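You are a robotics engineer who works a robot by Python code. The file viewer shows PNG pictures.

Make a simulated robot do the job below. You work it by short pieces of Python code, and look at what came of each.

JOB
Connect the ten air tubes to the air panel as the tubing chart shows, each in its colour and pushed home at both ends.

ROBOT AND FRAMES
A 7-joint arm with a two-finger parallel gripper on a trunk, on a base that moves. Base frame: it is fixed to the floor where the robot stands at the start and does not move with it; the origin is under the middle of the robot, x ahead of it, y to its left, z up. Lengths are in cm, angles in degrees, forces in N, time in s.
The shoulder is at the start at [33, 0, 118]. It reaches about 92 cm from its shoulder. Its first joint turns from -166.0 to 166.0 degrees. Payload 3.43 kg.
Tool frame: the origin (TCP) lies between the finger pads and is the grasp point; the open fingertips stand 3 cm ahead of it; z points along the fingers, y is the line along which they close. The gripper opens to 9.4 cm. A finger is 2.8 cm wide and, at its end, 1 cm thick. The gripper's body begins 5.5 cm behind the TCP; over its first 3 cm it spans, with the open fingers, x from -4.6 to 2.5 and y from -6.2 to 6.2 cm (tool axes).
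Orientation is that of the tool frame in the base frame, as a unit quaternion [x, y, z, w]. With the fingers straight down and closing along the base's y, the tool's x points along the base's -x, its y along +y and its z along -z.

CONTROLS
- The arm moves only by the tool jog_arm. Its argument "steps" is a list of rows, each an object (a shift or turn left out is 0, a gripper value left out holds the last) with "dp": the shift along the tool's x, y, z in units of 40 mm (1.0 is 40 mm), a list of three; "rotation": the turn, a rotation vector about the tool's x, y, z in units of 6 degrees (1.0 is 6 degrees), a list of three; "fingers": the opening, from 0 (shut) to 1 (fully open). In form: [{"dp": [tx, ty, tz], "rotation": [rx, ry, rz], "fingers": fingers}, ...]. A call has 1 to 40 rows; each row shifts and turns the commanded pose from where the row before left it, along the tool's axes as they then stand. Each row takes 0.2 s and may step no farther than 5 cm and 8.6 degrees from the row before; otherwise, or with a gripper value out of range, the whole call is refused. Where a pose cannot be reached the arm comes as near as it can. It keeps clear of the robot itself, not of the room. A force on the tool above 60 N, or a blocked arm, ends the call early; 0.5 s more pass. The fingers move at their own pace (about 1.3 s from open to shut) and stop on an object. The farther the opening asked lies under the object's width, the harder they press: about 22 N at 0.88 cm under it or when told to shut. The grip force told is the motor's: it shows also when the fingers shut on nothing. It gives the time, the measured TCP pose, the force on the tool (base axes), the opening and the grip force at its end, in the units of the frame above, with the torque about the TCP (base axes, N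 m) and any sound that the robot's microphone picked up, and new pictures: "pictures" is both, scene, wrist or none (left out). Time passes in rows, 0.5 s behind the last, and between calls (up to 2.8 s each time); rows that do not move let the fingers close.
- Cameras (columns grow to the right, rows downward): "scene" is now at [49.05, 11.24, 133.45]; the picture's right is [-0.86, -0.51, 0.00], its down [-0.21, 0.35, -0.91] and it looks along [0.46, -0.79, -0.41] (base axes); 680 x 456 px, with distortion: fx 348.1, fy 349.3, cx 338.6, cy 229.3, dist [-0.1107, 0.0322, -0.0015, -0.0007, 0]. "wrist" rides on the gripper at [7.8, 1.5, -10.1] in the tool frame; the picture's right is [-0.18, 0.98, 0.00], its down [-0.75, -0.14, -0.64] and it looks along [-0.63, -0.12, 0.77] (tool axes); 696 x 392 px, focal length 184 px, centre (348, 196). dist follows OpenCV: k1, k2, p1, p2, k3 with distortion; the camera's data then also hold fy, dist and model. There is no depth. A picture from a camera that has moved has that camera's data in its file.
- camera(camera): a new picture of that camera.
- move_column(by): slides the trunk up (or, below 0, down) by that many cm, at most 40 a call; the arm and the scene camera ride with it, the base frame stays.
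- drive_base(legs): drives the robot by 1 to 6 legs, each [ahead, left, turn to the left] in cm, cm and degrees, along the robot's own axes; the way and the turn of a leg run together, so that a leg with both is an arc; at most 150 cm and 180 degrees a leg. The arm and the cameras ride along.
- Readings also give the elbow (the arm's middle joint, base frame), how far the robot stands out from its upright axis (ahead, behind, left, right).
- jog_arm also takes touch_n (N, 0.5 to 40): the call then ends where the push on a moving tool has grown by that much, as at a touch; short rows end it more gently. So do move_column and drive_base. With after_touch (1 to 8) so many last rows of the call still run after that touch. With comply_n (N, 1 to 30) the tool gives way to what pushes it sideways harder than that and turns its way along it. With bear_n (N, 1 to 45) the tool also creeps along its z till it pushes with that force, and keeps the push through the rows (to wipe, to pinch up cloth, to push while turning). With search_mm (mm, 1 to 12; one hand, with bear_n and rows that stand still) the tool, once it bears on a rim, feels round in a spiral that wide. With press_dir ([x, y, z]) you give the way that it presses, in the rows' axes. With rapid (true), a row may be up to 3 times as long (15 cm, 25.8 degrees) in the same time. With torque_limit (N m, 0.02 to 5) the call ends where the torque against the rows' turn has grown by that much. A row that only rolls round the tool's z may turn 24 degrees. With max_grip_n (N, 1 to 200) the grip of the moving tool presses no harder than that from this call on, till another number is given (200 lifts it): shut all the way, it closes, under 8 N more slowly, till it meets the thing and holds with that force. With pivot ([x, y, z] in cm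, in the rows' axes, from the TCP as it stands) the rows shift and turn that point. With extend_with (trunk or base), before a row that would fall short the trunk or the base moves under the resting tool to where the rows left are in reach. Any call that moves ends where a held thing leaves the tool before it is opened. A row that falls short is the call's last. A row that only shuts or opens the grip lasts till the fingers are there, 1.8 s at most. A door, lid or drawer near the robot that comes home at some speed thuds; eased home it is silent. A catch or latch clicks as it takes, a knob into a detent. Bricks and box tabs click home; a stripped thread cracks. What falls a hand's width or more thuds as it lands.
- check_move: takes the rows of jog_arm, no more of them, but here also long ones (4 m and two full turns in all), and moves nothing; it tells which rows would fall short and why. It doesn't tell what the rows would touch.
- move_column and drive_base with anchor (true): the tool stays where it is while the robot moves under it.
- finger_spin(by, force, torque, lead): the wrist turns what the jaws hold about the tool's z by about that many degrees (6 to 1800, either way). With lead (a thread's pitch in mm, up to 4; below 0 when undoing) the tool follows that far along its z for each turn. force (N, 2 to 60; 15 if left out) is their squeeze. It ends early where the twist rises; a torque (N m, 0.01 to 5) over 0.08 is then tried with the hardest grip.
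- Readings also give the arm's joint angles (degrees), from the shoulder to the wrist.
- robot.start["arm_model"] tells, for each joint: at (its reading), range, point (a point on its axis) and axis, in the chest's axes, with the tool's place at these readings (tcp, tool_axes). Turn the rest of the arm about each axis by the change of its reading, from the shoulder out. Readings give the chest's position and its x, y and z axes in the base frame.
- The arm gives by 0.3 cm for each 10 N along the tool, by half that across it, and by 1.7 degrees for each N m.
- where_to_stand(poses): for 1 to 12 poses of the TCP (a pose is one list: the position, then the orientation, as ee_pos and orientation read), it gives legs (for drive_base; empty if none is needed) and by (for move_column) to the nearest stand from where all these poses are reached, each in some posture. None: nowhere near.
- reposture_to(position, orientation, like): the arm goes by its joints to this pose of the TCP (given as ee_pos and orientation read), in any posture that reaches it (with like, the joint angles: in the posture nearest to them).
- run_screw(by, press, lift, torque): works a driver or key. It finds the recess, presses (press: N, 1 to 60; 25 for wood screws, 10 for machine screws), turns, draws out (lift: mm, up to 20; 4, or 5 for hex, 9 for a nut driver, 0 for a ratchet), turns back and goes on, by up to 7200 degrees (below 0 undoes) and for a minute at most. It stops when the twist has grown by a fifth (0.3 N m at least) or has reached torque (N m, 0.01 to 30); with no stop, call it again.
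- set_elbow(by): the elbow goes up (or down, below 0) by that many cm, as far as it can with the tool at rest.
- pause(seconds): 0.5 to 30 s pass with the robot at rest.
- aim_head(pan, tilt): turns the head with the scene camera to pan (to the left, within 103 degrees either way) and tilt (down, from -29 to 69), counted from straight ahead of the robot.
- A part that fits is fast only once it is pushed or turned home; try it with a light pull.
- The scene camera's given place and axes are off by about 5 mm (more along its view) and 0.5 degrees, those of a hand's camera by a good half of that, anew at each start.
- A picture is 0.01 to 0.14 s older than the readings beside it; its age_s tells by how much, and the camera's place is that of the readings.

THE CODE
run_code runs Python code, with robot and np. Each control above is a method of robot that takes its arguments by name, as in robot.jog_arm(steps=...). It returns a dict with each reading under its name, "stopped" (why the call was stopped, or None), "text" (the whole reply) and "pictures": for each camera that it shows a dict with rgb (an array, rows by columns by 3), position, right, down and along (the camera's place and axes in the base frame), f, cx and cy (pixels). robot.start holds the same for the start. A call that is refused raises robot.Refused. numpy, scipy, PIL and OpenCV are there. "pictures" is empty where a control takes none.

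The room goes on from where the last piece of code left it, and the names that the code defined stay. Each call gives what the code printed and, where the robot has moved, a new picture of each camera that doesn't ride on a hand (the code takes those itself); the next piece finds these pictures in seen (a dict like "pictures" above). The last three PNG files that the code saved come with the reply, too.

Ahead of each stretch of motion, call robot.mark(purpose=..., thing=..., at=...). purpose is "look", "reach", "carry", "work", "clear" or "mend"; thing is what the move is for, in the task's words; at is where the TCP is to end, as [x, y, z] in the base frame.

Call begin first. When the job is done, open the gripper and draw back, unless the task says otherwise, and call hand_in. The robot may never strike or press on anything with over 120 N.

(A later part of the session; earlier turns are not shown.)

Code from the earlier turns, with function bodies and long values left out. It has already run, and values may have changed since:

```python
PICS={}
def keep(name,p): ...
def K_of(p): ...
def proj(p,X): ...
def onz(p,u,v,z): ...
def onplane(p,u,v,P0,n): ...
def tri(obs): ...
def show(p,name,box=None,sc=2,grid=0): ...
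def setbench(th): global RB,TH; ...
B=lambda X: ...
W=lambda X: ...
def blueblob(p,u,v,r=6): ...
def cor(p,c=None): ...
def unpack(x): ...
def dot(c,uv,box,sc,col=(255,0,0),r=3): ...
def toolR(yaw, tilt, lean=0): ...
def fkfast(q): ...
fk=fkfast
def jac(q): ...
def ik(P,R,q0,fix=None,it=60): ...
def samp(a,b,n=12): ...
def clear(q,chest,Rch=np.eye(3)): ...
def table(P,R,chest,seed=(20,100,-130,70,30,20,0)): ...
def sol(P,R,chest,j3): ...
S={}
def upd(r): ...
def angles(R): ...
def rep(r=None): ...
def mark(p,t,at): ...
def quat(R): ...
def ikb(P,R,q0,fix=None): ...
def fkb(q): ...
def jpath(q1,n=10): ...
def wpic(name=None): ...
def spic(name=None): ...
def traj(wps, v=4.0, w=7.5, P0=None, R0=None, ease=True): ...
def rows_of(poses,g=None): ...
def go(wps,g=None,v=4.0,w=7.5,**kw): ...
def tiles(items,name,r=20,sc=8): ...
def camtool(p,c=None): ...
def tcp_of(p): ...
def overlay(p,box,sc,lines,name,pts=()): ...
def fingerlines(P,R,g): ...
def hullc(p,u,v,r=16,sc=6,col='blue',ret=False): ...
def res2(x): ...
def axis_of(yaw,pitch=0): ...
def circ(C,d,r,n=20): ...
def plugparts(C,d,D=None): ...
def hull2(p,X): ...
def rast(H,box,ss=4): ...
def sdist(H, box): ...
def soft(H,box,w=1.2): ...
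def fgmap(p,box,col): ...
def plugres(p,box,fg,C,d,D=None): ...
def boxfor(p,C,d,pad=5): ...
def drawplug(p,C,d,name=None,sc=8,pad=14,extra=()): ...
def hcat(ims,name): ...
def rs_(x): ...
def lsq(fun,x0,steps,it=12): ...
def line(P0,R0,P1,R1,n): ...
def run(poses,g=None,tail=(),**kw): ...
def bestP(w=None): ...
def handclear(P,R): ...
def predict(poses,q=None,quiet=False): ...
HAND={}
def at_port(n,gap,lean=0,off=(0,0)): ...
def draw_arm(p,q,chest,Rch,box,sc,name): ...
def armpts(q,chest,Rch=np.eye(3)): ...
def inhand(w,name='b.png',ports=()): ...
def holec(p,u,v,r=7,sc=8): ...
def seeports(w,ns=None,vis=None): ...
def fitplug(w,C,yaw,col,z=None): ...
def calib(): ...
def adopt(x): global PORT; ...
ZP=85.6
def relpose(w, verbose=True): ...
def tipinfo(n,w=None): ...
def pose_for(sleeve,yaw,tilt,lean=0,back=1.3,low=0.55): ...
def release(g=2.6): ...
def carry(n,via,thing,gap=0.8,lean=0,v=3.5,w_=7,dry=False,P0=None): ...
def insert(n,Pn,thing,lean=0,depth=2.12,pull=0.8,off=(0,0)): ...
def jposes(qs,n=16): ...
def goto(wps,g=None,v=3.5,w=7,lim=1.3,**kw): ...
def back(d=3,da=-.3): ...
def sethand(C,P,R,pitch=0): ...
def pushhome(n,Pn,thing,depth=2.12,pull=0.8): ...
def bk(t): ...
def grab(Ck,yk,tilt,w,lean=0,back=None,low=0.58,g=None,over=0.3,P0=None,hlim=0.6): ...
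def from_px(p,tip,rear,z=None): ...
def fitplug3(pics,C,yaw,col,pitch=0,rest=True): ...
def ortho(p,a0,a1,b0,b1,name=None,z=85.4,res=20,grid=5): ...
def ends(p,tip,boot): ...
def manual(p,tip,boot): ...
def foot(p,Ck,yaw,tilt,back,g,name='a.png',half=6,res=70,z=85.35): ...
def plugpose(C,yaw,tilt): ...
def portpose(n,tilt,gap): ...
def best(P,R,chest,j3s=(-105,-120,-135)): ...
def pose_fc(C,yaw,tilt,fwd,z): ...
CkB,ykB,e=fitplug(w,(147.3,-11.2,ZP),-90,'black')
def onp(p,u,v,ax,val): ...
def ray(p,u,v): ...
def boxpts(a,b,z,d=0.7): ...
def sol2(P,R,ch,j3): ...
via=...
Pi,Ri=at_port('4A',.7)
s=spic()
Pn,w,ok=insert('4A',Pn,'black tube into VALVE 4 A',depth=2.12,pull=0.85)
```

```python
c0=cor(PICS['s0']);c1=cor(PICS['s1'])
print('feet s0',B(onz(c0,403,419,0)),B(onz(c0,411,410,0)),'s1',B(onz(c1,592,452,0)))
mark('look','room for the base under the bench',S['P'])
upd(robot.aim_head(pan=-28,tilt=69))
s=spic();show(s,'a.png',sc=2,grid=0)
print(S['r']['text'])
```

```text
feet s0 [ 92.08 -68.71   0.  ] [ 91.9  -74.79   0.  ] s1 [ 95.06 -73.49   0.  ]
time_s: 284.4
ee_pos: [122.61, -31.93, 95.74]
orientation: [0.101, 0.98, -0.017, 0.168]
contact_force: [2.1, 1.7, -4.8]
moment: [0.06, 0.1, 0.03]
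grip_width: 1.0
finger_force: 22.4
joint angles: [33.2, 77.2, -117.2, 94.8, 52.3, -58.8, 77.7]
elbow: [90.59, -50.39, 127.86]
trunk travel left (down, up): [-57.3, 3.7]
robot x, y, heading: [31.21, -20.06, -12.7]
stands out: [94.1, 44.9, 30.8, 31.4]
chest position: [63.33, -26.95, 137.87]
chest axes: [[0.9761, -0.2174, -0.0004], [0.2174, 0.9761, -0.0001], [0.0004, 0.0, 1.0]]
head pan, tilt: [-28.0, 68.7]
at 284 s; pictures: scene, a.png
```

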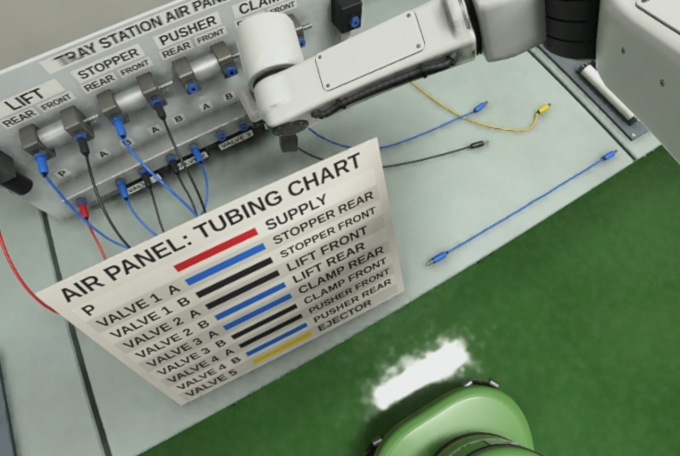

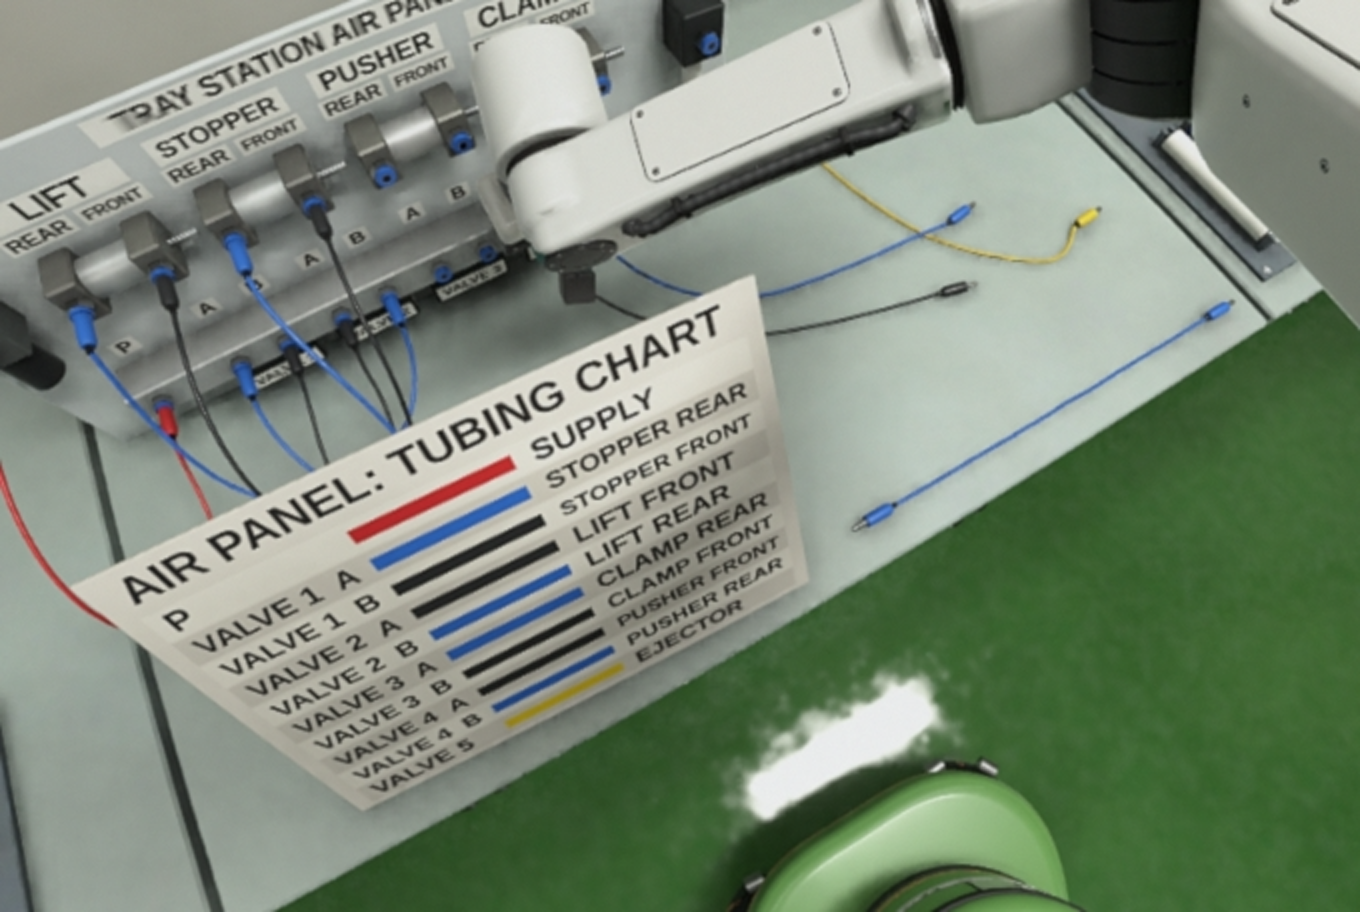

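```python
cs=cor(s);print(B(cs['position']))
show(s,'a.png',(350,360,560,456),sc=6,grid=10)
for uv in [(470,382),(495,383),(376,443),(430,399),(400,420),(480,386),(518,405),(534,450),(437,450),(470,433),(500,436),(520,447)]:
    print(uv,[B(onz(cs,*uv,z)).round(1).tolist()[:2] for z in (10,20,30,50,80,110)])
```

```text
[ 84.38   3.44 146.24]
(470, 382) [[53.7, -34.3], [56.0, -31.5], [58.2, -28.8], [62.7, -23.2], [69.5, -14.9], [76.2, -6.6]]
(495, 383) [[48.5, -42.3], [51.1, -38.9], [53.8, -35.6], [59.0, -28.9], [66.9, -18.8], [74.8, -8.7]]
(376, 443) [[53.8, 6.3], [56.0, 6.1], [58.3, 5.9], [62.8, 5.5], [69.5, 4.8], [76.2, 4.2]]
(430, 399) [[56.5, -18.2], [58.5, -16.6], [60.6, -15.0], [64.7, -11.8], [70.8, -7.1], [77.0, -2.3]]
(400, 420) [[56.0, -5.0], [58.1, -4.4], [60.2, -3.8], [64.3, -2.5], [70.6, -0.7], [76.8, 1.2]]
(480, 386) [[50.6, -36.8], [53.1, -33.8], [55.6, -30.9], [60.5, -25.0], [68.0, -16.1], [75.4, -7.3]]
(518, 405) [[37.7, -45.2], [41.1, -41.6], [44.6, -38.1], [51.4, -30.9], [61.7, -20.2], [72.0, -9.5]]
(534, 450) [[22.5, -41.2], [27.0, -37.9], [31.6, -34.6], [40.7, -28.1], [54.3, -18.2], [67.9, -8.4]]
(437, 450) [[40.9, -11.1], [44.1, -10.0], [47.3, -9.0], [53.7, -6.8], [63.2, -3.6], [72.8, -0.4]]
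(470, 433) [[39.4, -24.4], [42.7, -22.3], [46.0, -20.3], [52.6, -16.2], [62.5, -10.1], [72.4, -4.0]]
(500, 436) [[32.8, -33.2], [36.6, -30.5], [40.4, -27.8], [48.0, -22.4], [59.3, -14.4], [70.7, -6.3]]
(520, 447) [[26.0, -37.3], [30.3, -34.4], [34.6, -31.4], [43.1, -25.4], [56.0, -16.4], [68.9, -7.4]]
at 284 s; pictures: a.png
```

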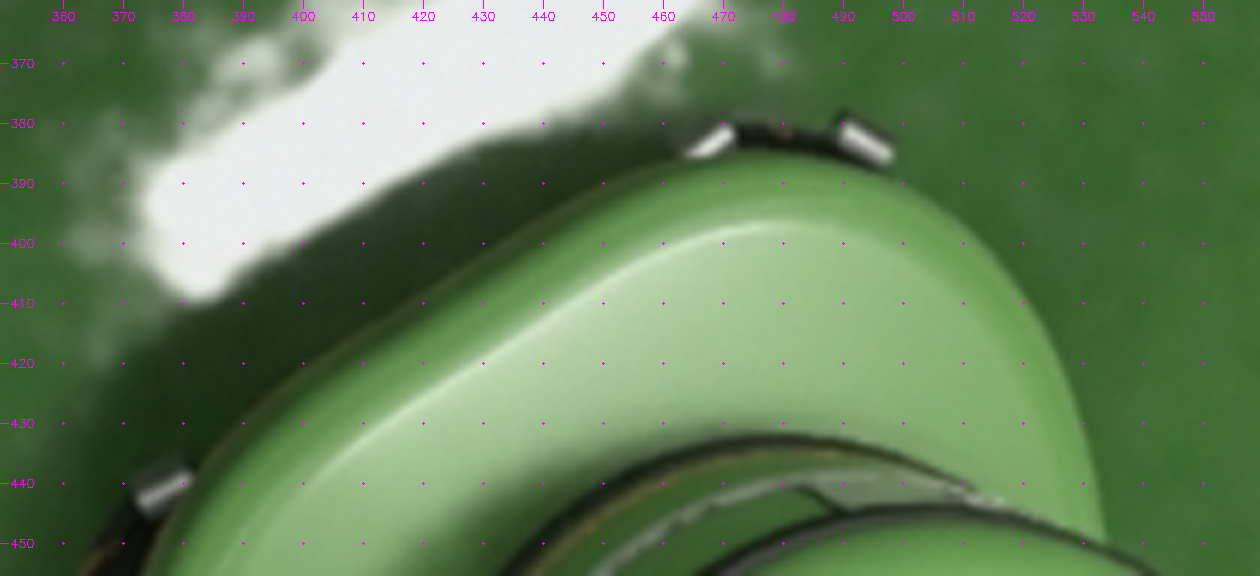

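```python
def pred2(poses,q,ch,quiet=False):
    old=S['chest'].copy(),S['Rch'].copy();S['chest']=np.array(ch,float);S['Rch']=np.eye(3)
    try: return predict(poses,q,quiet)
    finally: S['chest'],S['Rch']=old
def gposeB(dy,tilt,lean,fwd=.7,low=.5):
    R_=toolR(ykB+dy,tilt,lean);return CkB+axis_of(ykB)*fwd-[0,0,low]-R_@[-1.4,0,3],R_
ch2=np.array([96,-45,137.8]);D=ch2-S['chest'];D[2]=0
for dy,tilt,lean in ((10,-45,-6),(15,-45,-4),(15,-52,-4),(20,-45,0),(20,-52,0)):
    Pg,Rg=gposeB(dy,tilt,lean)
    w1=[back(2.6,-.2),((122,-10,106),toolR(-12,10)),((119,-12,116),toolR(-40,-12)),((118,-10,117),toolR(-62,-28))]
    o1=predict(traj(w1,3.5,7),quiet=True);q1=o1[-1][1]
    Pd=np.array(w1[-1][0])+D
    w2=[((149,-32,103),toolR(ykB+dy,tilt+4,lean)),(Pg+[0.6,-8,5],Rg),(Pg+[0,0,3],Rg),(Pg,Rg)]
    print(dy,tilt,lean,'q1',q1.round(),'Pd',Pd.round())
    o2=pred2(traj(w2,3.5,7,P0=Pd,R0=w1[-1][1]),q1,ch2)
    print('    arm',[round(float(x[2][1]),1) for x in o2],'\n    hand',[round(float(x[3][1]),1) for x in o2])
predict(traj(w1,3.5,7));
print([ (round(min(clear(q1,S['chest']+D*u)),1), round(handclear(np.array(w1[-1][0])+D*u,w1[-1][1])[1],1)) for u in np.linspace(0,1,9)])
```

```text
10 -45 -6 q1 [ 48.  89. -89. 101. 115. -80. 112.] Pd [146. -42. 117.]
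  pred n 14 ok True q_end [  9.  58. -91.  59. 107. -51. 115.] arm [31.16  2.53] [13  3] hand [38.59  3.69  3.92] [13  4 13] 
     qmin [  9.  58. -97.  59. 106. -78. 114.] qmax [ 48.  87. -90. 100. 114. -51. 123.] maxstep [5. 3. 2. 6. 1. 3. 3.]
    arm [3.9, 3.2, 2.8, 2.5, 2.5, 2.7, 2.8, 3.0, 3.2, 3.4, 3.6, 3.9, 3.1, 2.8] 
    hand [5.1, 4.4, 3.9, 3.7, 3.7, 3.9, 4.0, 4.1, 4.4, 4.6, 3.9, 4.7, 4.8, 4.4]
15 -45 -4 q1 [ 48.  89. -89. 101. 115. -80. 112.] Pd [146. -42. 117.]
  pred n 14 ok True q_end [  7.  58. -89.  56. 109. -54. 108.] arm [30.68  2.02] [13  4] hand [38.71  3.31  4.02] [13  4 13] 
     qmin [  7.  58. -95.  56. 107. -79. 108.] qmax [ 48.  87. -89. 100. 114. -54. 117.] maxstep [5. 3. 2. 6. 1. 3. 3.]
    arm [3.9, 3.1, 2.5, 2.2, 2.0, 2.1, 2.1, 2.3, 2.5, 2.7, 2.9, 3.2, 3.3, 2.9] 
    hand [5.1, 4.4, 3.8, 3.5, 3.3, 3.4, 3.5, 3.7, 3.9, 4.1, 4.2, 4.6, 4.7, 4.6]
15 -52 -4 q1 [ 48.  89. -89. 101. 115. -80. 112.] Pd [146. -42. 117.]
  pred n 14 ok True q_end [  7.  56. -83.  50. 114. -57.  98.] arm [30.13  1.81] [13  4] hand [39.15  3.18  2.94] [13  4 13] 
     qmin [  7.  56. -92.  50. 113. -79.  98.] qmax [ 48.  87. -83.  99. 115. -56. 113.] maxstep [5. 4. 2. 7. 1. 3. 4.]
    arm [3.8, 2.9, 2.2, 1.9, 1.8, 1.9, 1.9, 2.1, 2.3, 2.6, 2.7, 3.0, 3.2, 3.3] 
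    hand [5.1, 4.3, 3.6, 3.3, 3.2, 3.3, 3.4, 3.5, 3.7, 3.9, 4.1, 4.4, 4.5, 3.9]
20 -45 0 q1 [ 48.  89. -89. 101. 115. -80. 112.] Pd [146. -42. 117.]
  pred n 14 ok True q_end [  7.  58. -88.  55. 108. -56. 102.] arm [30.57  1.97] [13  4] hand [38.62  3.19  4.2 ] [13  4 13] 
     qmin [  7.  58. -95.  55. 107. -79. 102.] qmax [ 48.  87. -88. 100. 114. -55. 112.] maxstep [5. 3. 2. 6. 1. 3. 3.]
    arm [3.9, 3.1, 2.6, 2.1, 2.0, 2.0, 2.0, 2.2, 2.4, 2.6, 2.8, 3.1, 3.2, 2.8] 
    hand [5.1, 4.3, 3.8, 3.3, 3.2, 3.2, 3.3, 3.5, 3.7, 4.0, 4.2, 4.4, 4.6, 4.6]
20 -52 0 q1 [ 48.  89. -89. 101. 115. -80. 112.] Pd [146. -42. 117.]
  pred n 14 ok True q_end [  5.  56. -82.  47. 115. -60.  91.] arm [29.77  1.57] [13  5] hand [39.17  2.9   3.12] [13  5 13] 
     qmin [  5.  56. -91.  47. 113. -79.  91.] qmax [ 48.  87. -82.  99. 115. -59. 112.] maxstep [5. 4. 3. 7. 1. 2. 4.]
    arm [3.8, 2.9, 2.2, 1.7, 1.6, 1.6, 1.6, 1.8, 1.9, 2.2, 2.3, 2.6, 2.8, 2.9] 
    hand [5.0, 4.2, 3.6, 3.2, 3.0, 2.9, 3.0, 3.2, 3.4, 3.6, 3.9, 4.1, 4.2, 4.0]
  pred n 14 ok True q_end [ 48.  89. -89. 101. 115. -80. 112.] arm [5.03 3.86] [0 0] hand [ 5.09  1.2  16.95] [2 0 0] 
     qmin [  34.   79. -116.   98.   53.  -85.   79.] qmax [ 48.  93. -89. 109. 115. -61. 112.] maxstep [3. 3. 4. 5. 7. 4. 4.]
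[(np.float64(13.7), np.float64(10.5)), (np.float64(11.2), np.float64(7.4)), (np.float64(9.1), np.float64(5.1)), (np.float64(7.8), np.float64(3.8)), (np.float64(7.4), np.float64(4.3)), (np.float64(8.6), np.float64(6.2)), (np.float64(11.4), np.float64(8.9)), (np.float64(7.9), np.float64(9.1)), (np.float64(4.3), np.float64(5.6))]
at 284 s; pictures: none, as the robot has not moved
```

```python
w1=[back(2.6,-.2),((122,-10.5,106),toolR(-12,10)),((118,-13.5,117),toolR(-42,-13)),((116,-14,119),toolR(-66,-32,-3))]
mark('clear','black tube at VALVE 4 A',back()[0]);release(2.8)
mark('reach','black tube behind the panel',gposeB(10,-45,-6)[0])
goto(w1)
w=wpic();show(w,'a.png')
D=ch2-S['chest'];D[2]=0
print([ (round(float(min(clear(S['q'],S['chest']+D*u))),1), round(float(handclear(S['P']+D*u,S['R'])[1]),1)) for u in np.linspace(0,1,9)])
leg=S['Rch'].T@D;print(leg)
```

```text
released g 2.8 F [ 0.12 -0.59  0.2 ] []
  pred n 15 ok True q_end [ 54.  90. -87. 102. 121. -83. 113.] arm [4.98 3.97] [0 0] hand [ 5.18  1.23 17.03] [2 0 0] 
     qmin [  35.   79. -116.   99.   53.  -85.   79.] qmax [ 54.  94. -87. 109. 121. -61. 113.] maxstep [3. 3. 3. 4. 7. 4. 3.]
t 290.3 P [116.   -14.01 119.17] ytl [-65.88 -32.13  -3.16] F [-0.16  0.78 -0.1 ] M [-0.01 -0.02  0.02] g 2.8 0.1 
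   q [ 54.1  89.  -87.4 101.9 120.4 -82.9 112.6] chest [ 67.73 -13.2  138.64] clr 20.3 15.9 stopped: None ["joints allow a turn about the tool's z of: [80.0, -290.0]"]
   rows 15 err [ 0.   -0.01  0.17] 0.24 deg
[(15.8, 12.9), (13.3, 9.9), (11.2, 7.4), (9.8, 6.0), (10.0, 6.7), (12.0, 9.4), (12.5, 12.5), (9.0, 10.9), (5.5, 7.4)]
[ 28.64 -31.47   0.01]
at 290 s; pictures: scene, a.png
```

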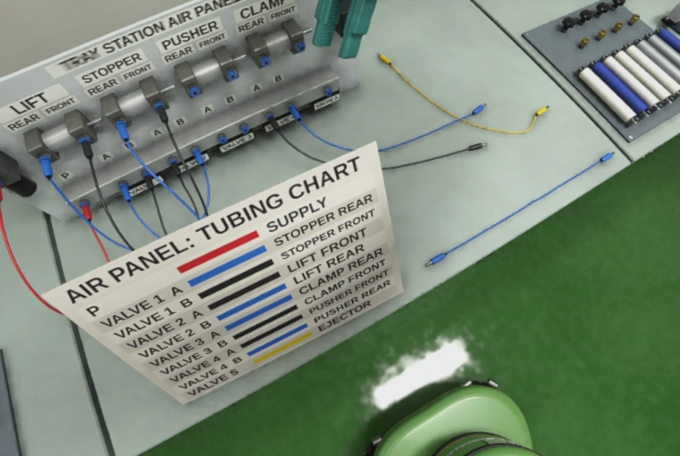

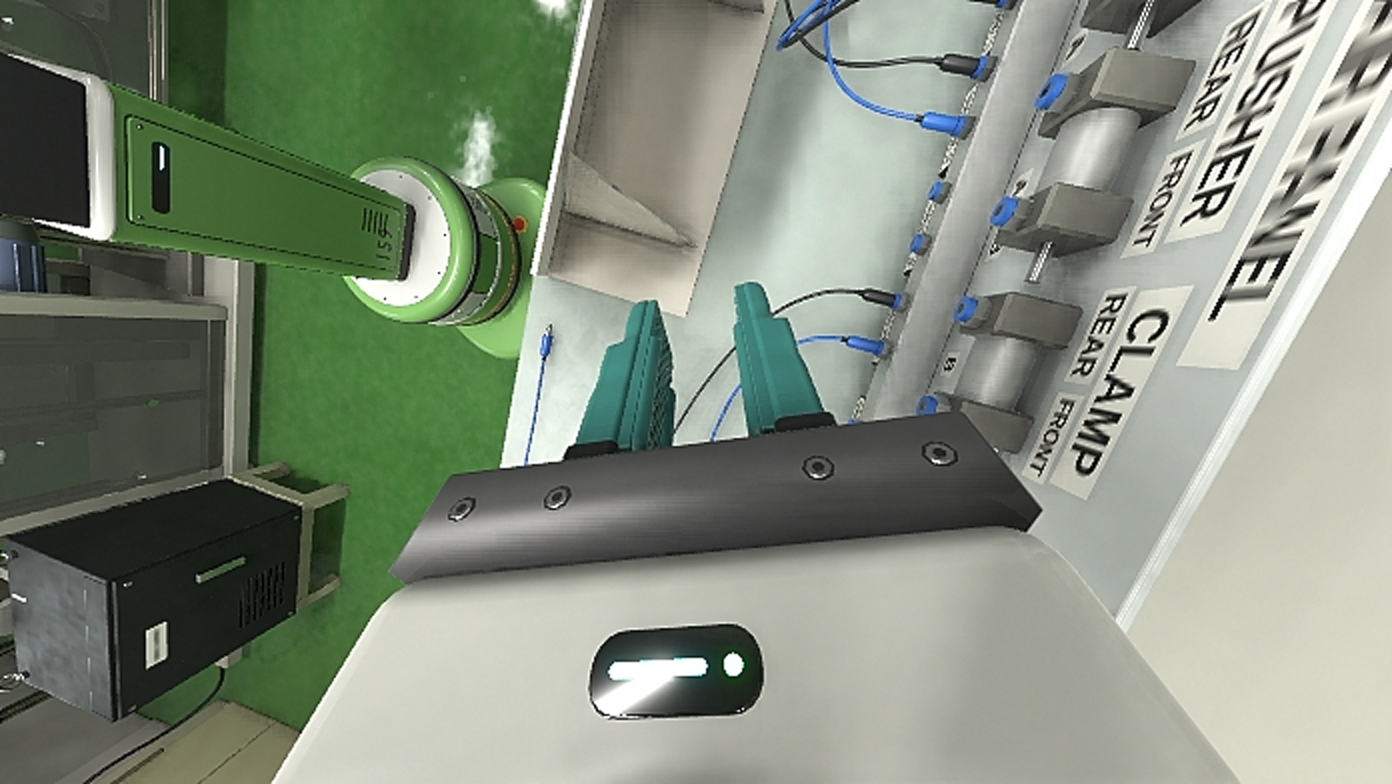

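```python
r=upd(robot.drive_base(legs=[[float(leg[0]),float(leg[1]),0]]));rep()
print(r['robot x, y, heading'],S['Rch'].round(3))
w=wpic();show(w,'a.png')
```

```text
t 293.3 P [144.12 -46.95 119.06] ytl [-65.95 -32.15  -3.19] F [-0.48 -0.61 -0.2 ] M [ 0.03  0.03 -0.01] g 2.8 0.1 
   q [ 54.1  89.  -87.4 101.9 120.4 -82.9 112.6] chest [ 95.63 -46.09 138.68] clr 37.4 6.0 stopped: None []
[52.03, -57.43, -12.7] [[ 1.    0.01  0.  ]
 [-0.01  1.   -0.  ]
 [-0.    0.    1.  ]]
at 293 s; pictures: scene, a.png
```

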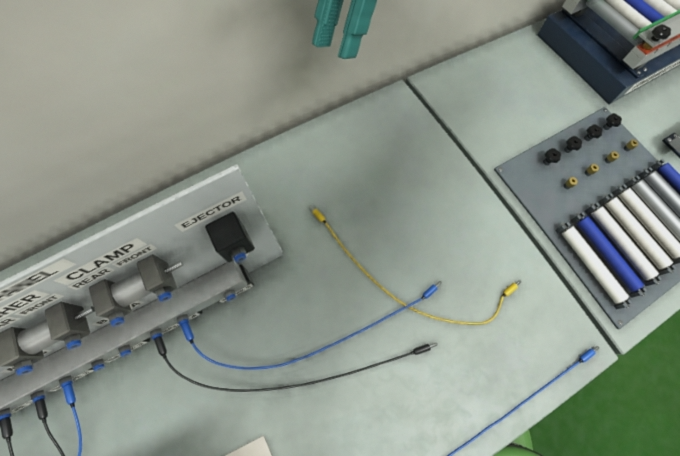

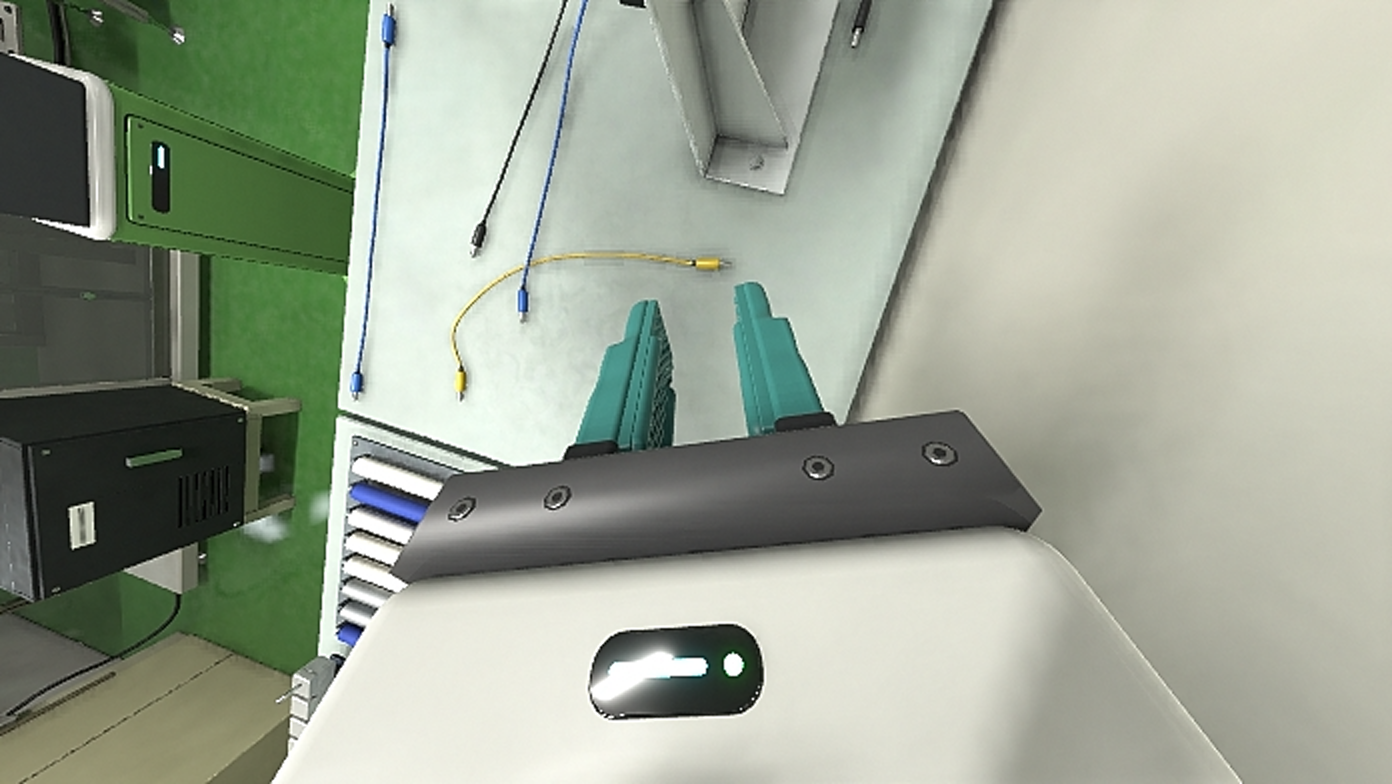

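```python
show(w,'a.png',(300,0,520,120),sc=6,grid=10)
print('foot corner',onp(w,391,97,2,85.4),'panel corner',onp(w,352.5,88,2,85),'gusset foot',onp(w,393.5,73,2,85.5),onp(w,359,68,2,85.5),'back',onp(w,497,0,2,85),onp(w,422,210,2,85))
print([onp(w,*uv,1,-24.3).round(1) for uv in ((380,45),(370,20),(362,0))])
Cb,yb,e=fitplug(w,CkB,ykB,'black');print(Cb,yb,e)
drawplug(cor(w),Cb,axis_of(yb),'b.png',pad=25)
Pg,Rg=gposeB(10,-45,-6)
w2=[((145.8,-35,106),toolR(-76,-40,-5)),(Pg+[0.2,-12,7.5],Rg),(Pg+[0.1,-4,3.4],Rg)]
o=predict(traj(w2,3.3,7))
print('    arm',[round(float(x[2][1]),1) for x in o],'\n    hand',[round(float(x[3][1]),1) for x in o])
q=o[-1][1]
for j3 in (-90,-100,-110,-120,-130):
    q,ok=ikb(*w2[-1],q,(2,j3));q2,ok2=ikb(Pg,Rg,q);print(j3,ok,q.round(),(fk(q)[2][3]+S['chest']).round(1),np.round(clear(q,S['chest'],S['Rch']),1),q2.round(),np.round(clear(q2,S['chest'],S['Rch']),1))
```

```text
foot corner [144.04 -29.26  85.4 ] panel corner [134.7  -29.02  85.  ] gusset foot [143.12 -24.35  85.5 ] [135.19 -24.78  85.5 ] back [159.16  -7.39  85.  ] [158.87 -52.52  85.  ]
[array([139.8, -24.3,  94.1]), array([138.2, -24.3,  99.5]), array([137.2, -24.3, 102.7])]
[146.91 -10.97  85.6 ] -89.49772182107822 0.139998156371135
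  pred n 14 ok True q_end [ 15.  60. -94.  67. 107. -52. 118.] arm [34.28  3.77] [13  9] hand [40.75  3.42  7.32] [13 13 13] 
     qmin [ 15.  60. -97.  67. 107. -81. 114.] qmax [ 53.  88. -89. 102. 119. -52. 122.] maxstep [5. 3. 2. 4. 2. 3. 2.]
    arm [5.8, 5.7, 5.5, 5.4, 5.2, 5.1, 4.8, 4.4, 3.9, 3.8, 3.8, 3.8, 3.9, 3.9] 
    hand [7.4, 7.3, 7.1, 6.9, 6.7, 6.5, 6.2, 5.7, 5.3, 5.0, 5.0, 4.4, 3.5, 3.4]
-90 True [ 15.  58. -90.  67. 103. -54. 119.] [126.9 -50.8 119. ] [34.   3.9] [  5.  56. -85.  54. 105. -53. 113.] [31.   2.3]
-100 True [  14.   65. -100.   66.  116.  -48.  115.] [128.7 -50.6 122.2] [34.7  3.9] [  4.  61. -95.  52. 117. -49. 110.] [31.5  2.8]
-110 True [  11.   71. -110.   63.  132.  -43.  108.] [130.3 -49.2 125.4] [35.   4.1] [   2.   65. -104.   50.  131.  -45.  104.] [31.7  3.2]
-120 True [   6.   76. -120.   60.  150.  -40.   98.] [131.4 -46.8 128.2] [34.8  4.4] [  -2.   70. -115.   46.  149.  -44.   97.] [31.5  3.1]
-130 False [   1.   80. -130.   55.  164.  -41.   88.] [131.8 -44.1 130. ] [34.4  4. ] [  -6.   72. -124.   42.  164.  -44.   90.] [30.9  2.6]
at 293 s; pictures: a.png, b.png
```

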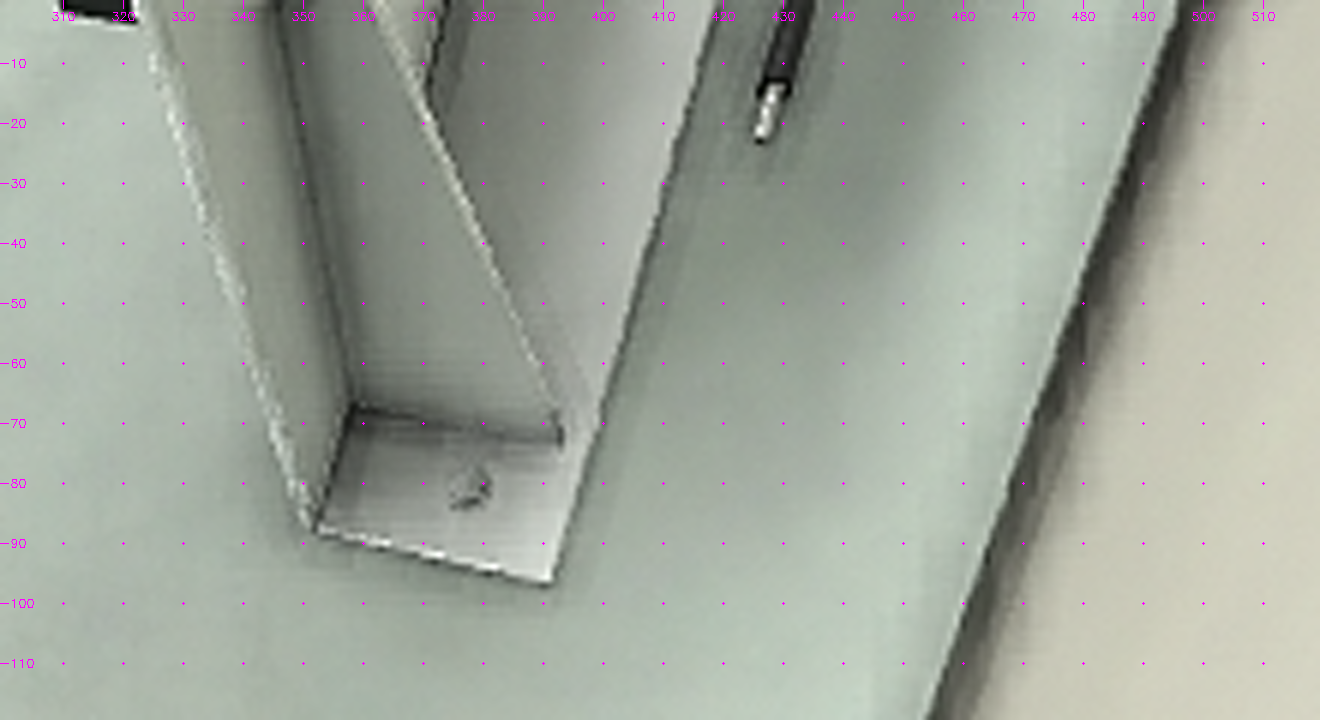

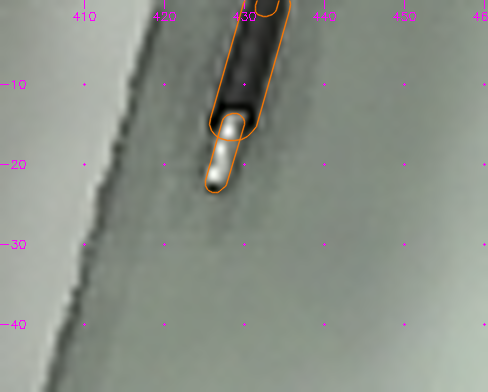

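```python
CkB=np.array([147.0,-11.05,ZP]);ykB=-90.3
Pg,Rg=gposeB(10,-45,-6)
w2=[((145.8,-35,106),toolR(-76,-40,-5)),(Pg+[0.2,-12,7.5],Rg),(Pg+[0.1,-3,3.2],Rg)]
mark('reach','black tube behind the panel',Pg)
goto(w2,v=3.2,w=7)
w=wpic();show(w,'a.png')
Cb,yb,e=fitplug(w,CkB,ykB,'black');print(Cb,yb,e)
drawplug(cor(w),Cb,axis_of(yb),'b.png',pad=25)
```

```text
pred n 15 ok True q_end [ 13.  60. -93.  65. 107. -52. 117.] arm [33.84  3.74] [14 10] hand [40.23  3.42  7.12] [14 13 14] 
     qmin [ 13.  60. -97.  65. 107. -81. 114.] qmax [ 53.  88. -89. 102. 119. -52. 122.] maxstep [5. 2. 2. 4. 2. 3. 2.]
t 297.4 P [147.61 -15.95  91.29] ytl [-80.14 -44.85  -5.92] F [-0.3   0.96 -0.1 ] M [-0.03 -0.03  0.01] g 2.8 0.0 
   q [ 13.9  60.2 -92.4  66.5 106.1 -52.8 118.7] chest [ 95.66 -45.99 137.9 ] clr 33.6 3.8 stopped: None ["joints allow a turn about the tool's z of: [80.0, -290.0]"]
   rows 15 err [ 0.   -0.14 -0.1 ] 0.24 deg
[147.06 -11.14  85.6 ] -86.4235459962487 0.27010042376333093
at 297 s; pictures: scene, a.png, b.png
```

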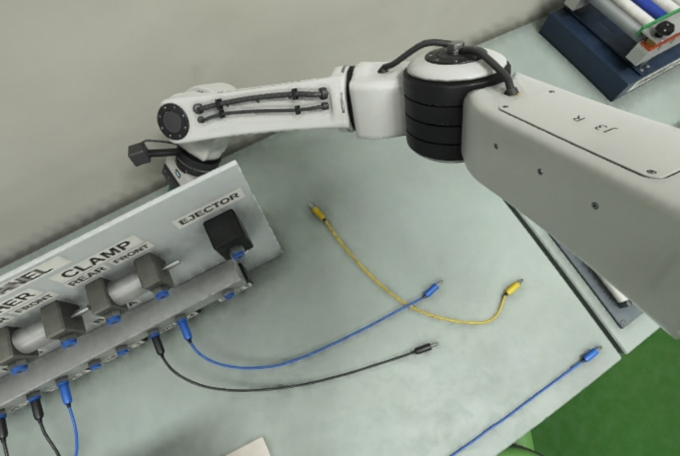

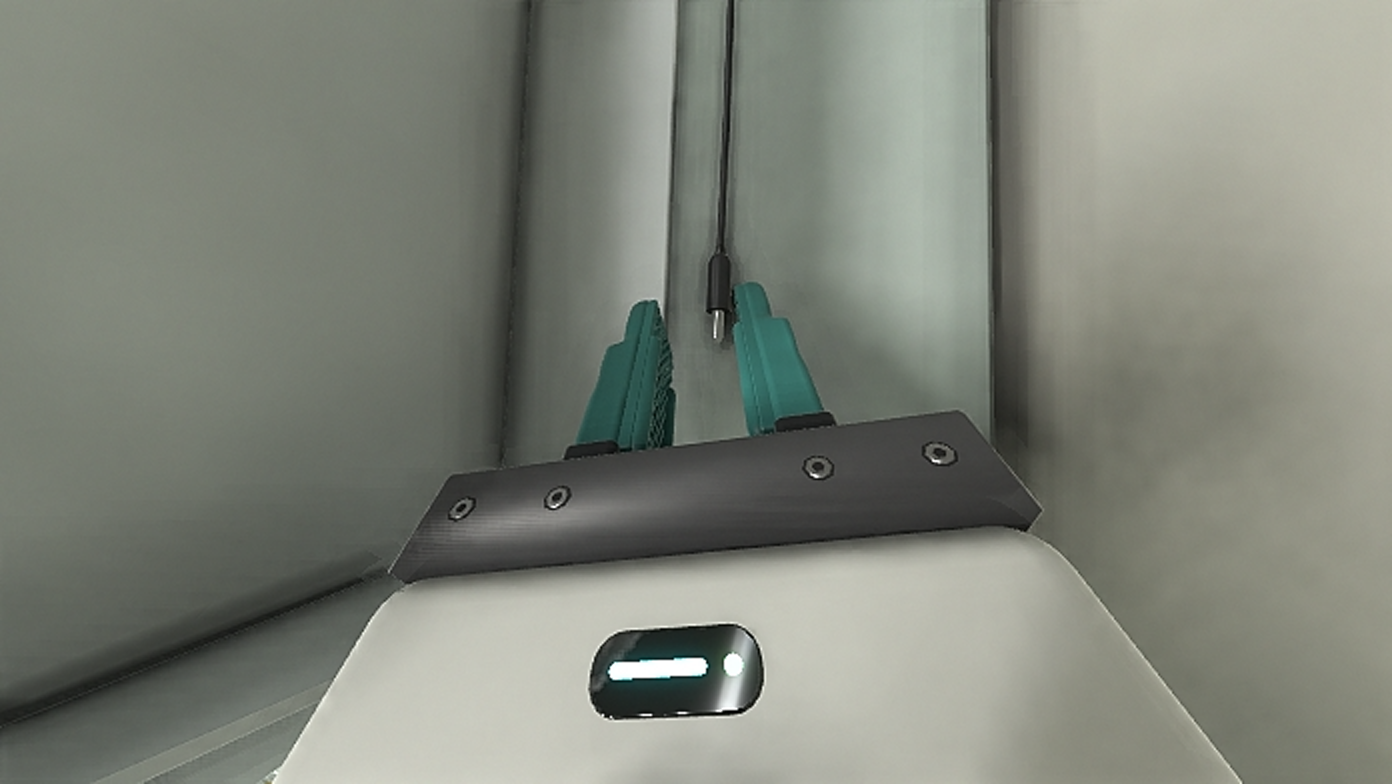

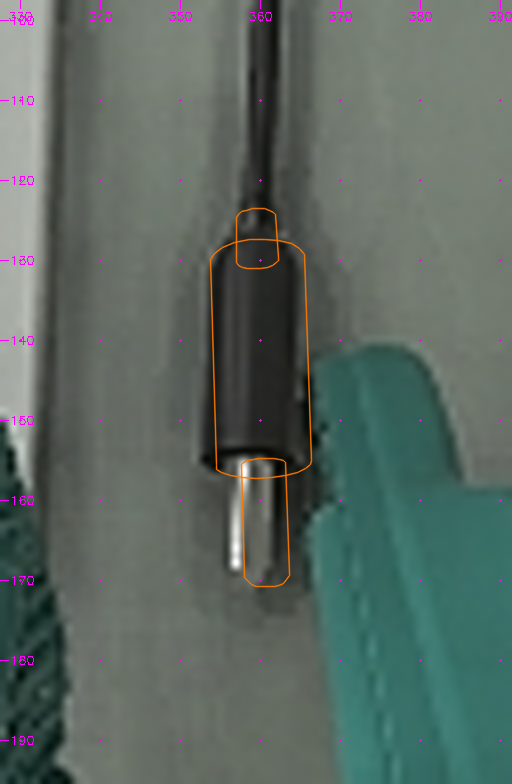

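```python
CkB=np.array([147.0,-11.05,ZP]);ykB=-90.5
P0=bestP(w)
for dy,tilt,lean in ((10,-45,-6),(14,-45,-2),(17,-45,0),(17,-48,0),(20,-45,0),(14,-48,-2)):
    Pg,Rg=gposeB(dy,tilt,lean,.4,.58)
    poses=line(P0,S['R'],Pg+[0,0,1.4],Rg,4)+line(Pg+[0,0,1.4],Rg,Pg-[0,0,.3],Rg,4)[1:]
    print(dy,tilt,lean);o=predict(poses)
```

```text
10 -45 -6
  pred n 8 ok True q_end [  5.  57. -88.  54. 108. -52. 113.] arm [30.84  2.29] [7 7] hand [38.31  4.01  3.54] [7 0 7] 
     qmin [  5.  57. -92.  54. 106. -52. 113.] qmax [ 12.  60. -88.  65. 108. -52. 118.] maxstep [2. 0. 1. 2. 0. 0. 1.]
14 -45 -2
  pred n 8 ok True q_end [  5.  57. -88.  55. 107. -52. 108.] arm [30.93  2.2 ] [7 7] hand [38.05  3.98  3.73] [7 0 7] 
     qmin [  5.  57. -92.  55. 106. -52. 108.] qmax [ 12.  60. -88.  65. 107. -52. 117.] maxstep [2. 0. 1. 2. 0. 0. 2.]
17 -45 0
  pred n 8 ok True q_end [  4.  57. -87.  54. 107. -53. 104.] arm [30.77  2.2 ] [7 7] hand [38.05  3.99  3.82] [7 0 7] 
     qmin [  4.  57. -92.  54. 106. -53. 104.] qmax [ 12.  60. -87.  65. 107. -53. 116.] maxstep [2. 0. 1. 2. 0. 0. 3.]
17 -48 0
  pred n 8 ok True q_end [  4.  56. -85.  51. 109. -55. 100.] arm [30.5  2.6] [7 7] hand [38.27  3.95  3.36] [7 0 7] 
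     qmin [  4.  56. -91.  51. 107. -55. 100.] qmax [ 12.  59. -85.  64. 109. -53. 115.] maxstep [2. 1. 2. 3. 1. 0. 4.]
20 -45 0
  pred n 8 ok True q_end [  2.  58. -85.  49. 109. -57.  99.] arm [30.16  2.14] [7 7] hand [38.34  4.07  3.82] [7 0 7] 
     qmin [  2.  58. -91.  49. 107. -57.  99.] qmax [ 12.  60. -85.  64. 109. -54. 115.] maxstep [3. 0. 1. 3. 0. 1. 4.]
14 -48 -2
  pred n 8 ok True q_end [  5.  56. -85.  53. 109. -53. 104.] arm [30.71  2.66] [7 7] hand [38.25  3.93  3.27] [7 0 7] 
     qmin [  5.  56. -91.  53. 107. -53. 104.] qmax [ 13.  59. -85.  65. 109. -53. 116.] maxstep [2. 1. 2. 3. 1. 0. 3.]
at 297 s; pictures: none, as the robot has not moved
```

```python
Pg,Rg=gposeB(17,-48,0,.4,.58)
Pm=Pg+[0,0,1.5]
poses=line(P0,S['R'],Pm,Rg,4)+line(Pm,Rg,Pg+[0,0,.3],Rg,2)[1:]+line(Pg+[0,0,.3],Rg,Pg-[0,0,.45],Rg,7)[1:]
o=predict(poses)
r=upd(robot.jog_arm(steps=rows_of(poses,2.7)+[{'fingers':0.0}],touch_n=3,after_touch=1));rep()
w=wpic();P0=bestP(w);print(P0,Pg);show(w,'a.png');sethand(CkB,P0,S['R']);inhand(w,'b.png')
```

```text
pred n 13 ok True q_end [  4.  56. -84.  51. 110. -55.  99.] arm [30.4   2.55] [12 12] hand [38.24  3.96  3.21] [12  0 12] 
     qmin [  4.  56. -91.  51. 107. -55.  99.] qmax [ 12.  59. -84.  65. 110. -53. 115.] maxstep [2. 1. 2. 3. 1. 0. 4.]
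t 302.4 P [147.45 -12.65  88.09] ytl [-73.76 -48.09  -0.01] F [0.31 0.47 2.  ] M [-0.   -0.03  0.01] g 1.06 22.0 
   q [  4.3  56.2 -84.8  52.  109.4 -54.3 100.2] chest [ 95.69 -46.09 137.99] clr 30.7 2.7 stopped: None ['mean force: [-0.27, -0.17, 1.62]', "joints allow a turn about the tool's z of: [90.0, -270.0]", 'a touch in row 13; it went on from row 14']
[147.43 -12.72  88.07] [147.36 -12.69  88.07]
   hand [-0.68  0.    2.93] tilt -48.1
at 303 s; pictures: scene, a.png, b.png
```

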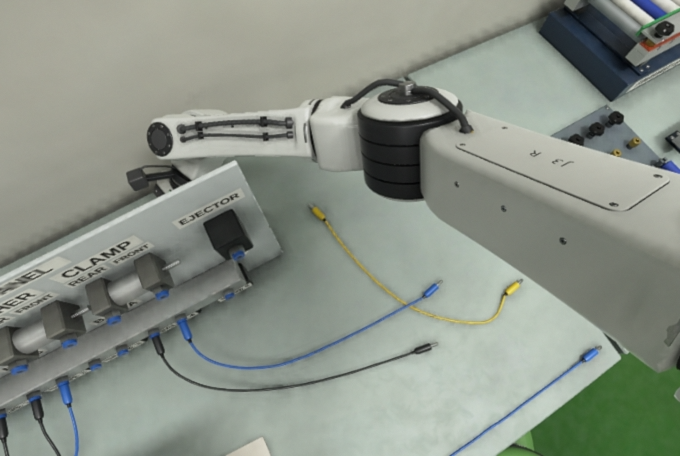

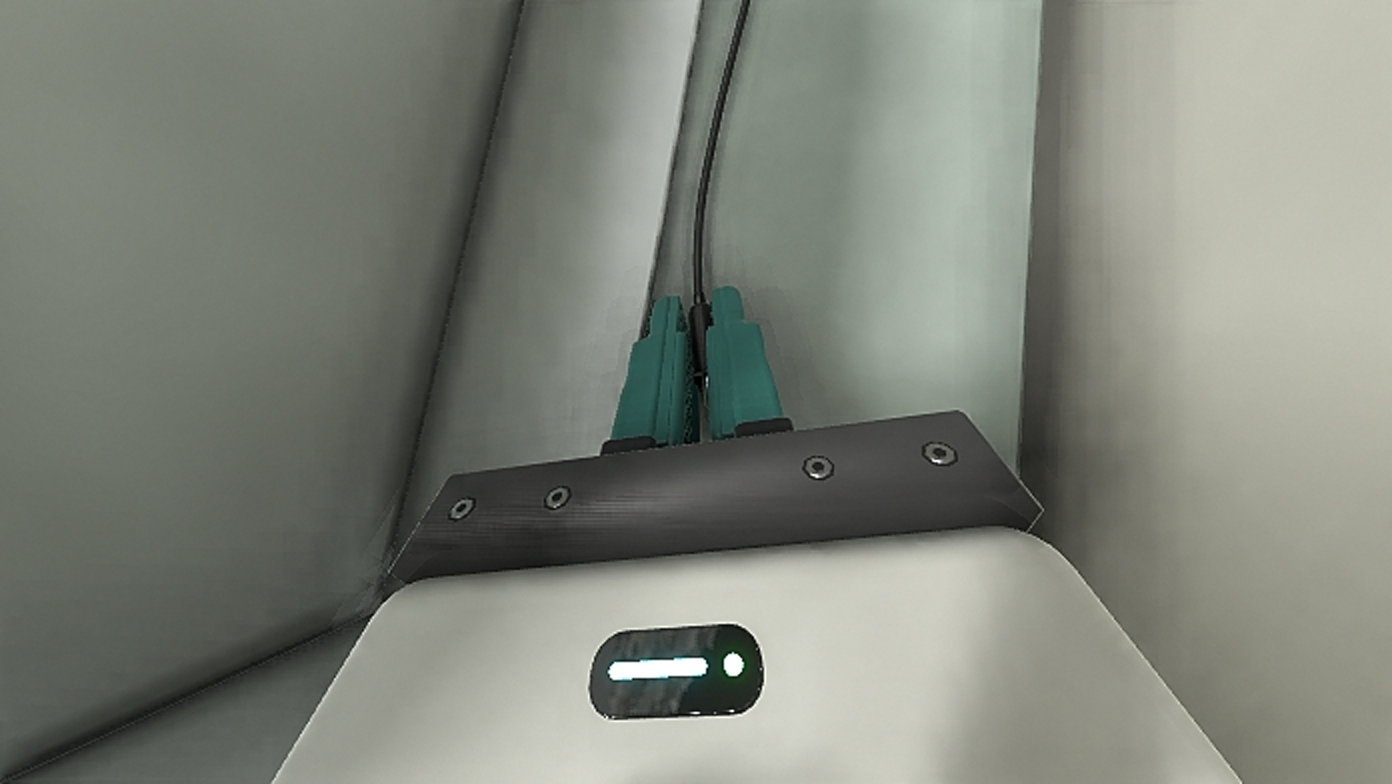

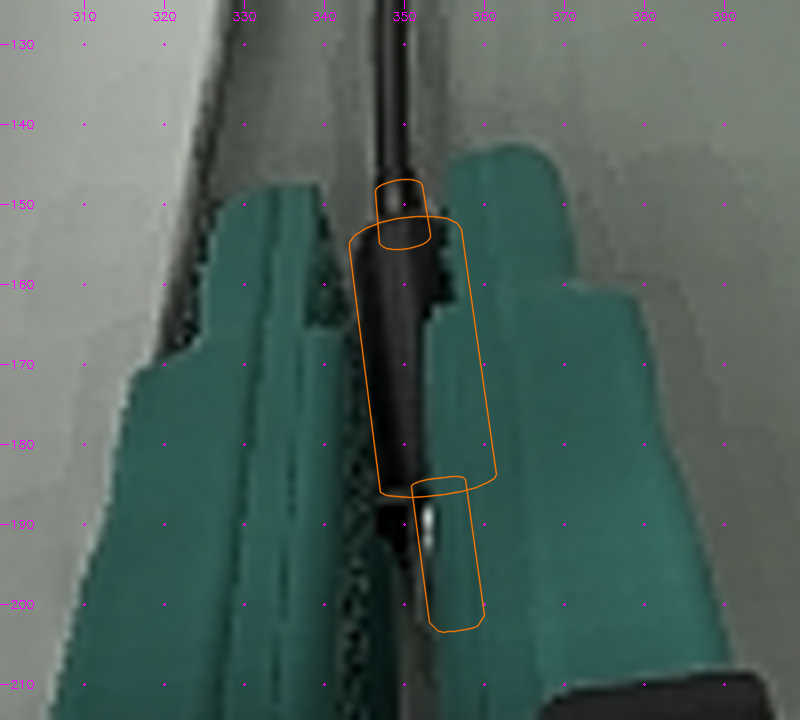

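```python
Cn=np.array([146.3,-48,ZP]);Rn=toolR(-82,HAND['tilt']);Pn_=Cn-Rn@HAND['c']
w3=[(P0+[0.2,-2.5,2.4],S['R']),(P0+[0.1,-14,4],toolR(-78,-48)),(Pn_+[0.3,8,3.2],Rn),(Pn_+[0,0,.9],Rn)]
o=predict(traj(w3,3.2,7))
print('    arm',[round(float(x[2][1]),1) for x in o],'\n    hand',[round(float(x[3][1]),1) for x in o])
Pg,Rg=pose_for(Cn,-82,20,0,bk(20),.58)
w4=[(Cn+[0,0,3.5]-toolR(-82,-35)@[0,0,3],toolR(-82,-35)),(Cn+[0,0,4.2]-toolR(-82,-5)@[0,0,3],toolR(-82,-5)),(Pg+[0,0,3.2],Rg)]
o2=predict(traj(w4,3.2,7,P0=Pn_,R0=Rn),o[-1][1]);o3=predict([0,(Pg,Rg)],o2[-1][1])
```

```text
pred n 13 ok True q_end [ 51.  58. -94.  66. 112. -70.  86.] arm [31.98  3.69] [0 0] hand [39.21  3.28  4.55] [ 0  1 12] 
     qmin [  8.  57. -97.  58. 106. -70.  86.] qmax [ 51.  59. -87.  79. 112. -54. 108.] maxstep [6. 1. 3. 7. 1. 3. 5.]
    arm [3.7, 3.7, 4.1, 4.4, 4.7, 5.1, 5.5, 6.0, 6.4, 6.8, 7.1, 7.4, 7.4] 
    hand [4.1, 3.3, 3.4, 3.9, 5.4, 5.6, 5.9, 6.2, 6.5, 6.8, 6.9, 7.0, 7.1]
  pred n 11 ok True q_end [  32.   79. -125.   97.   63.  -76.  158.] arm [37.    5.43] [ 1 10] hand [46.41  7.12  5.55] [10  0  0] 
     qmin [  32.   60. -125.   72.   63.  -76.   91.] qmax [ 54.  79. -97.  99. 109. -59. 158.] maxstep [4. 4. 4. 9. 6. 4. 9.]
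  pred n 1 ok True q_end [  31.   76. -127.   93.   61.  -73.  158.] arm [37.    5.38] [0 0] hand [47.2   8.06  7.67] [0 0 0] 
     qmin [  31.   76. -127.   93.   61.  -73.  158.] qmax [  31.   76. -127.   93.   61.  -73.  158.] maxstep
at 303 s; pictures: none, as the robot has not moved
```

```python
Rn=toolR(-76,HAND['tilt']);Pn_=Cn-Rn@HAND['c']
w3=[(P0+[0.2,-2.5,2.4],S['R']),(P0+[0.1,-14,4],toolR(-76,-48)),(Pn_+[0.2,8,3.2],Rn),(Pn_+[0,0,.9],Rn)]
mark('carry','black tube out from behind the panel',Pn_)
goto(w3,v=3.2)
w=wpic();inhand(w,'b.png');show(w,'a.png')
assert S['g']>0.9
P0=bestP(w)
r=upd(robot.jog_arm(steps=rows_of(line(P0,S['R'],Pn_-[0,0,.3],Rn,5))+[{'fingers':2.6/9.4}],touch_n=3,after_touch=1));rep()
w=wpic();Ck,yk,e=fitplug(w,Cn,-78,'black');print(Ck,yk,e)
drawplug(cor(w),Ck,axis_of(yk),'c.png',pad=25)
```

```text
pred n 13 ok True q_end [ 46.  59. -92.  60. 113. -76.  80.] arm [31.98  3.66] [0 1] hand [39.2   3.31  4.55] [ 0  1 12] 
     qmin [  8.  57. -95.  58. 107. -76.  80.] qmax [ 46.  59. -87.  76. 113. -54. 107.] maxstep [6. 1. 3. 7. 1. 3. 5.]
t 305.7 P [146.71 -49.98  88.96] ytl [-75.83 -47.98   0.04] F [-0.23 -0.36 -0.8 ] M [0.01 0.02 0.01] g 1.06 21.7 
   q [ 45.7  58.1 -91.1  59.2 112.  -76.9  79.3] chest [ 95.69 -46.1  138.03] clr 37.0 5.4 stopped: None ["joints allow a turn about the tool's z of: [100.0, -250.0]"]
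   rows 13 err [-0.01 -0.3  -0.01] 0.21 deg
t 307.4 P [146.5  -49.64  88.12] ytl [-76.21 -48.39  -0.48] F [-4.43 -1.75  3.1 ] M [0.06 0.02 0.  ] g 2.34 0.0 
   q [ 45.   57.2 -90.7  57.9 111.8 -76.8  79. ] chest [ 95.67 -46.1  138.03] clr 37.0 5.6 stopped: stopped in row 6: the force on the tool changed by as much as was asked; the commanded pose now lies on the row's line, as far along as the tool got ["joints allow a turn about the tool's z of: [100.0, -250.0]", "stopped in row 6: the force on the tool changed by as much as was asked; the commanded pose now lies on the row's line, as far along as the tool got"]
[146.08 -48.02  85.6 ] -76.26349395049722 0.36088433613483956
at 308 s; pictures: scene, b.png, a.png, c.png
```

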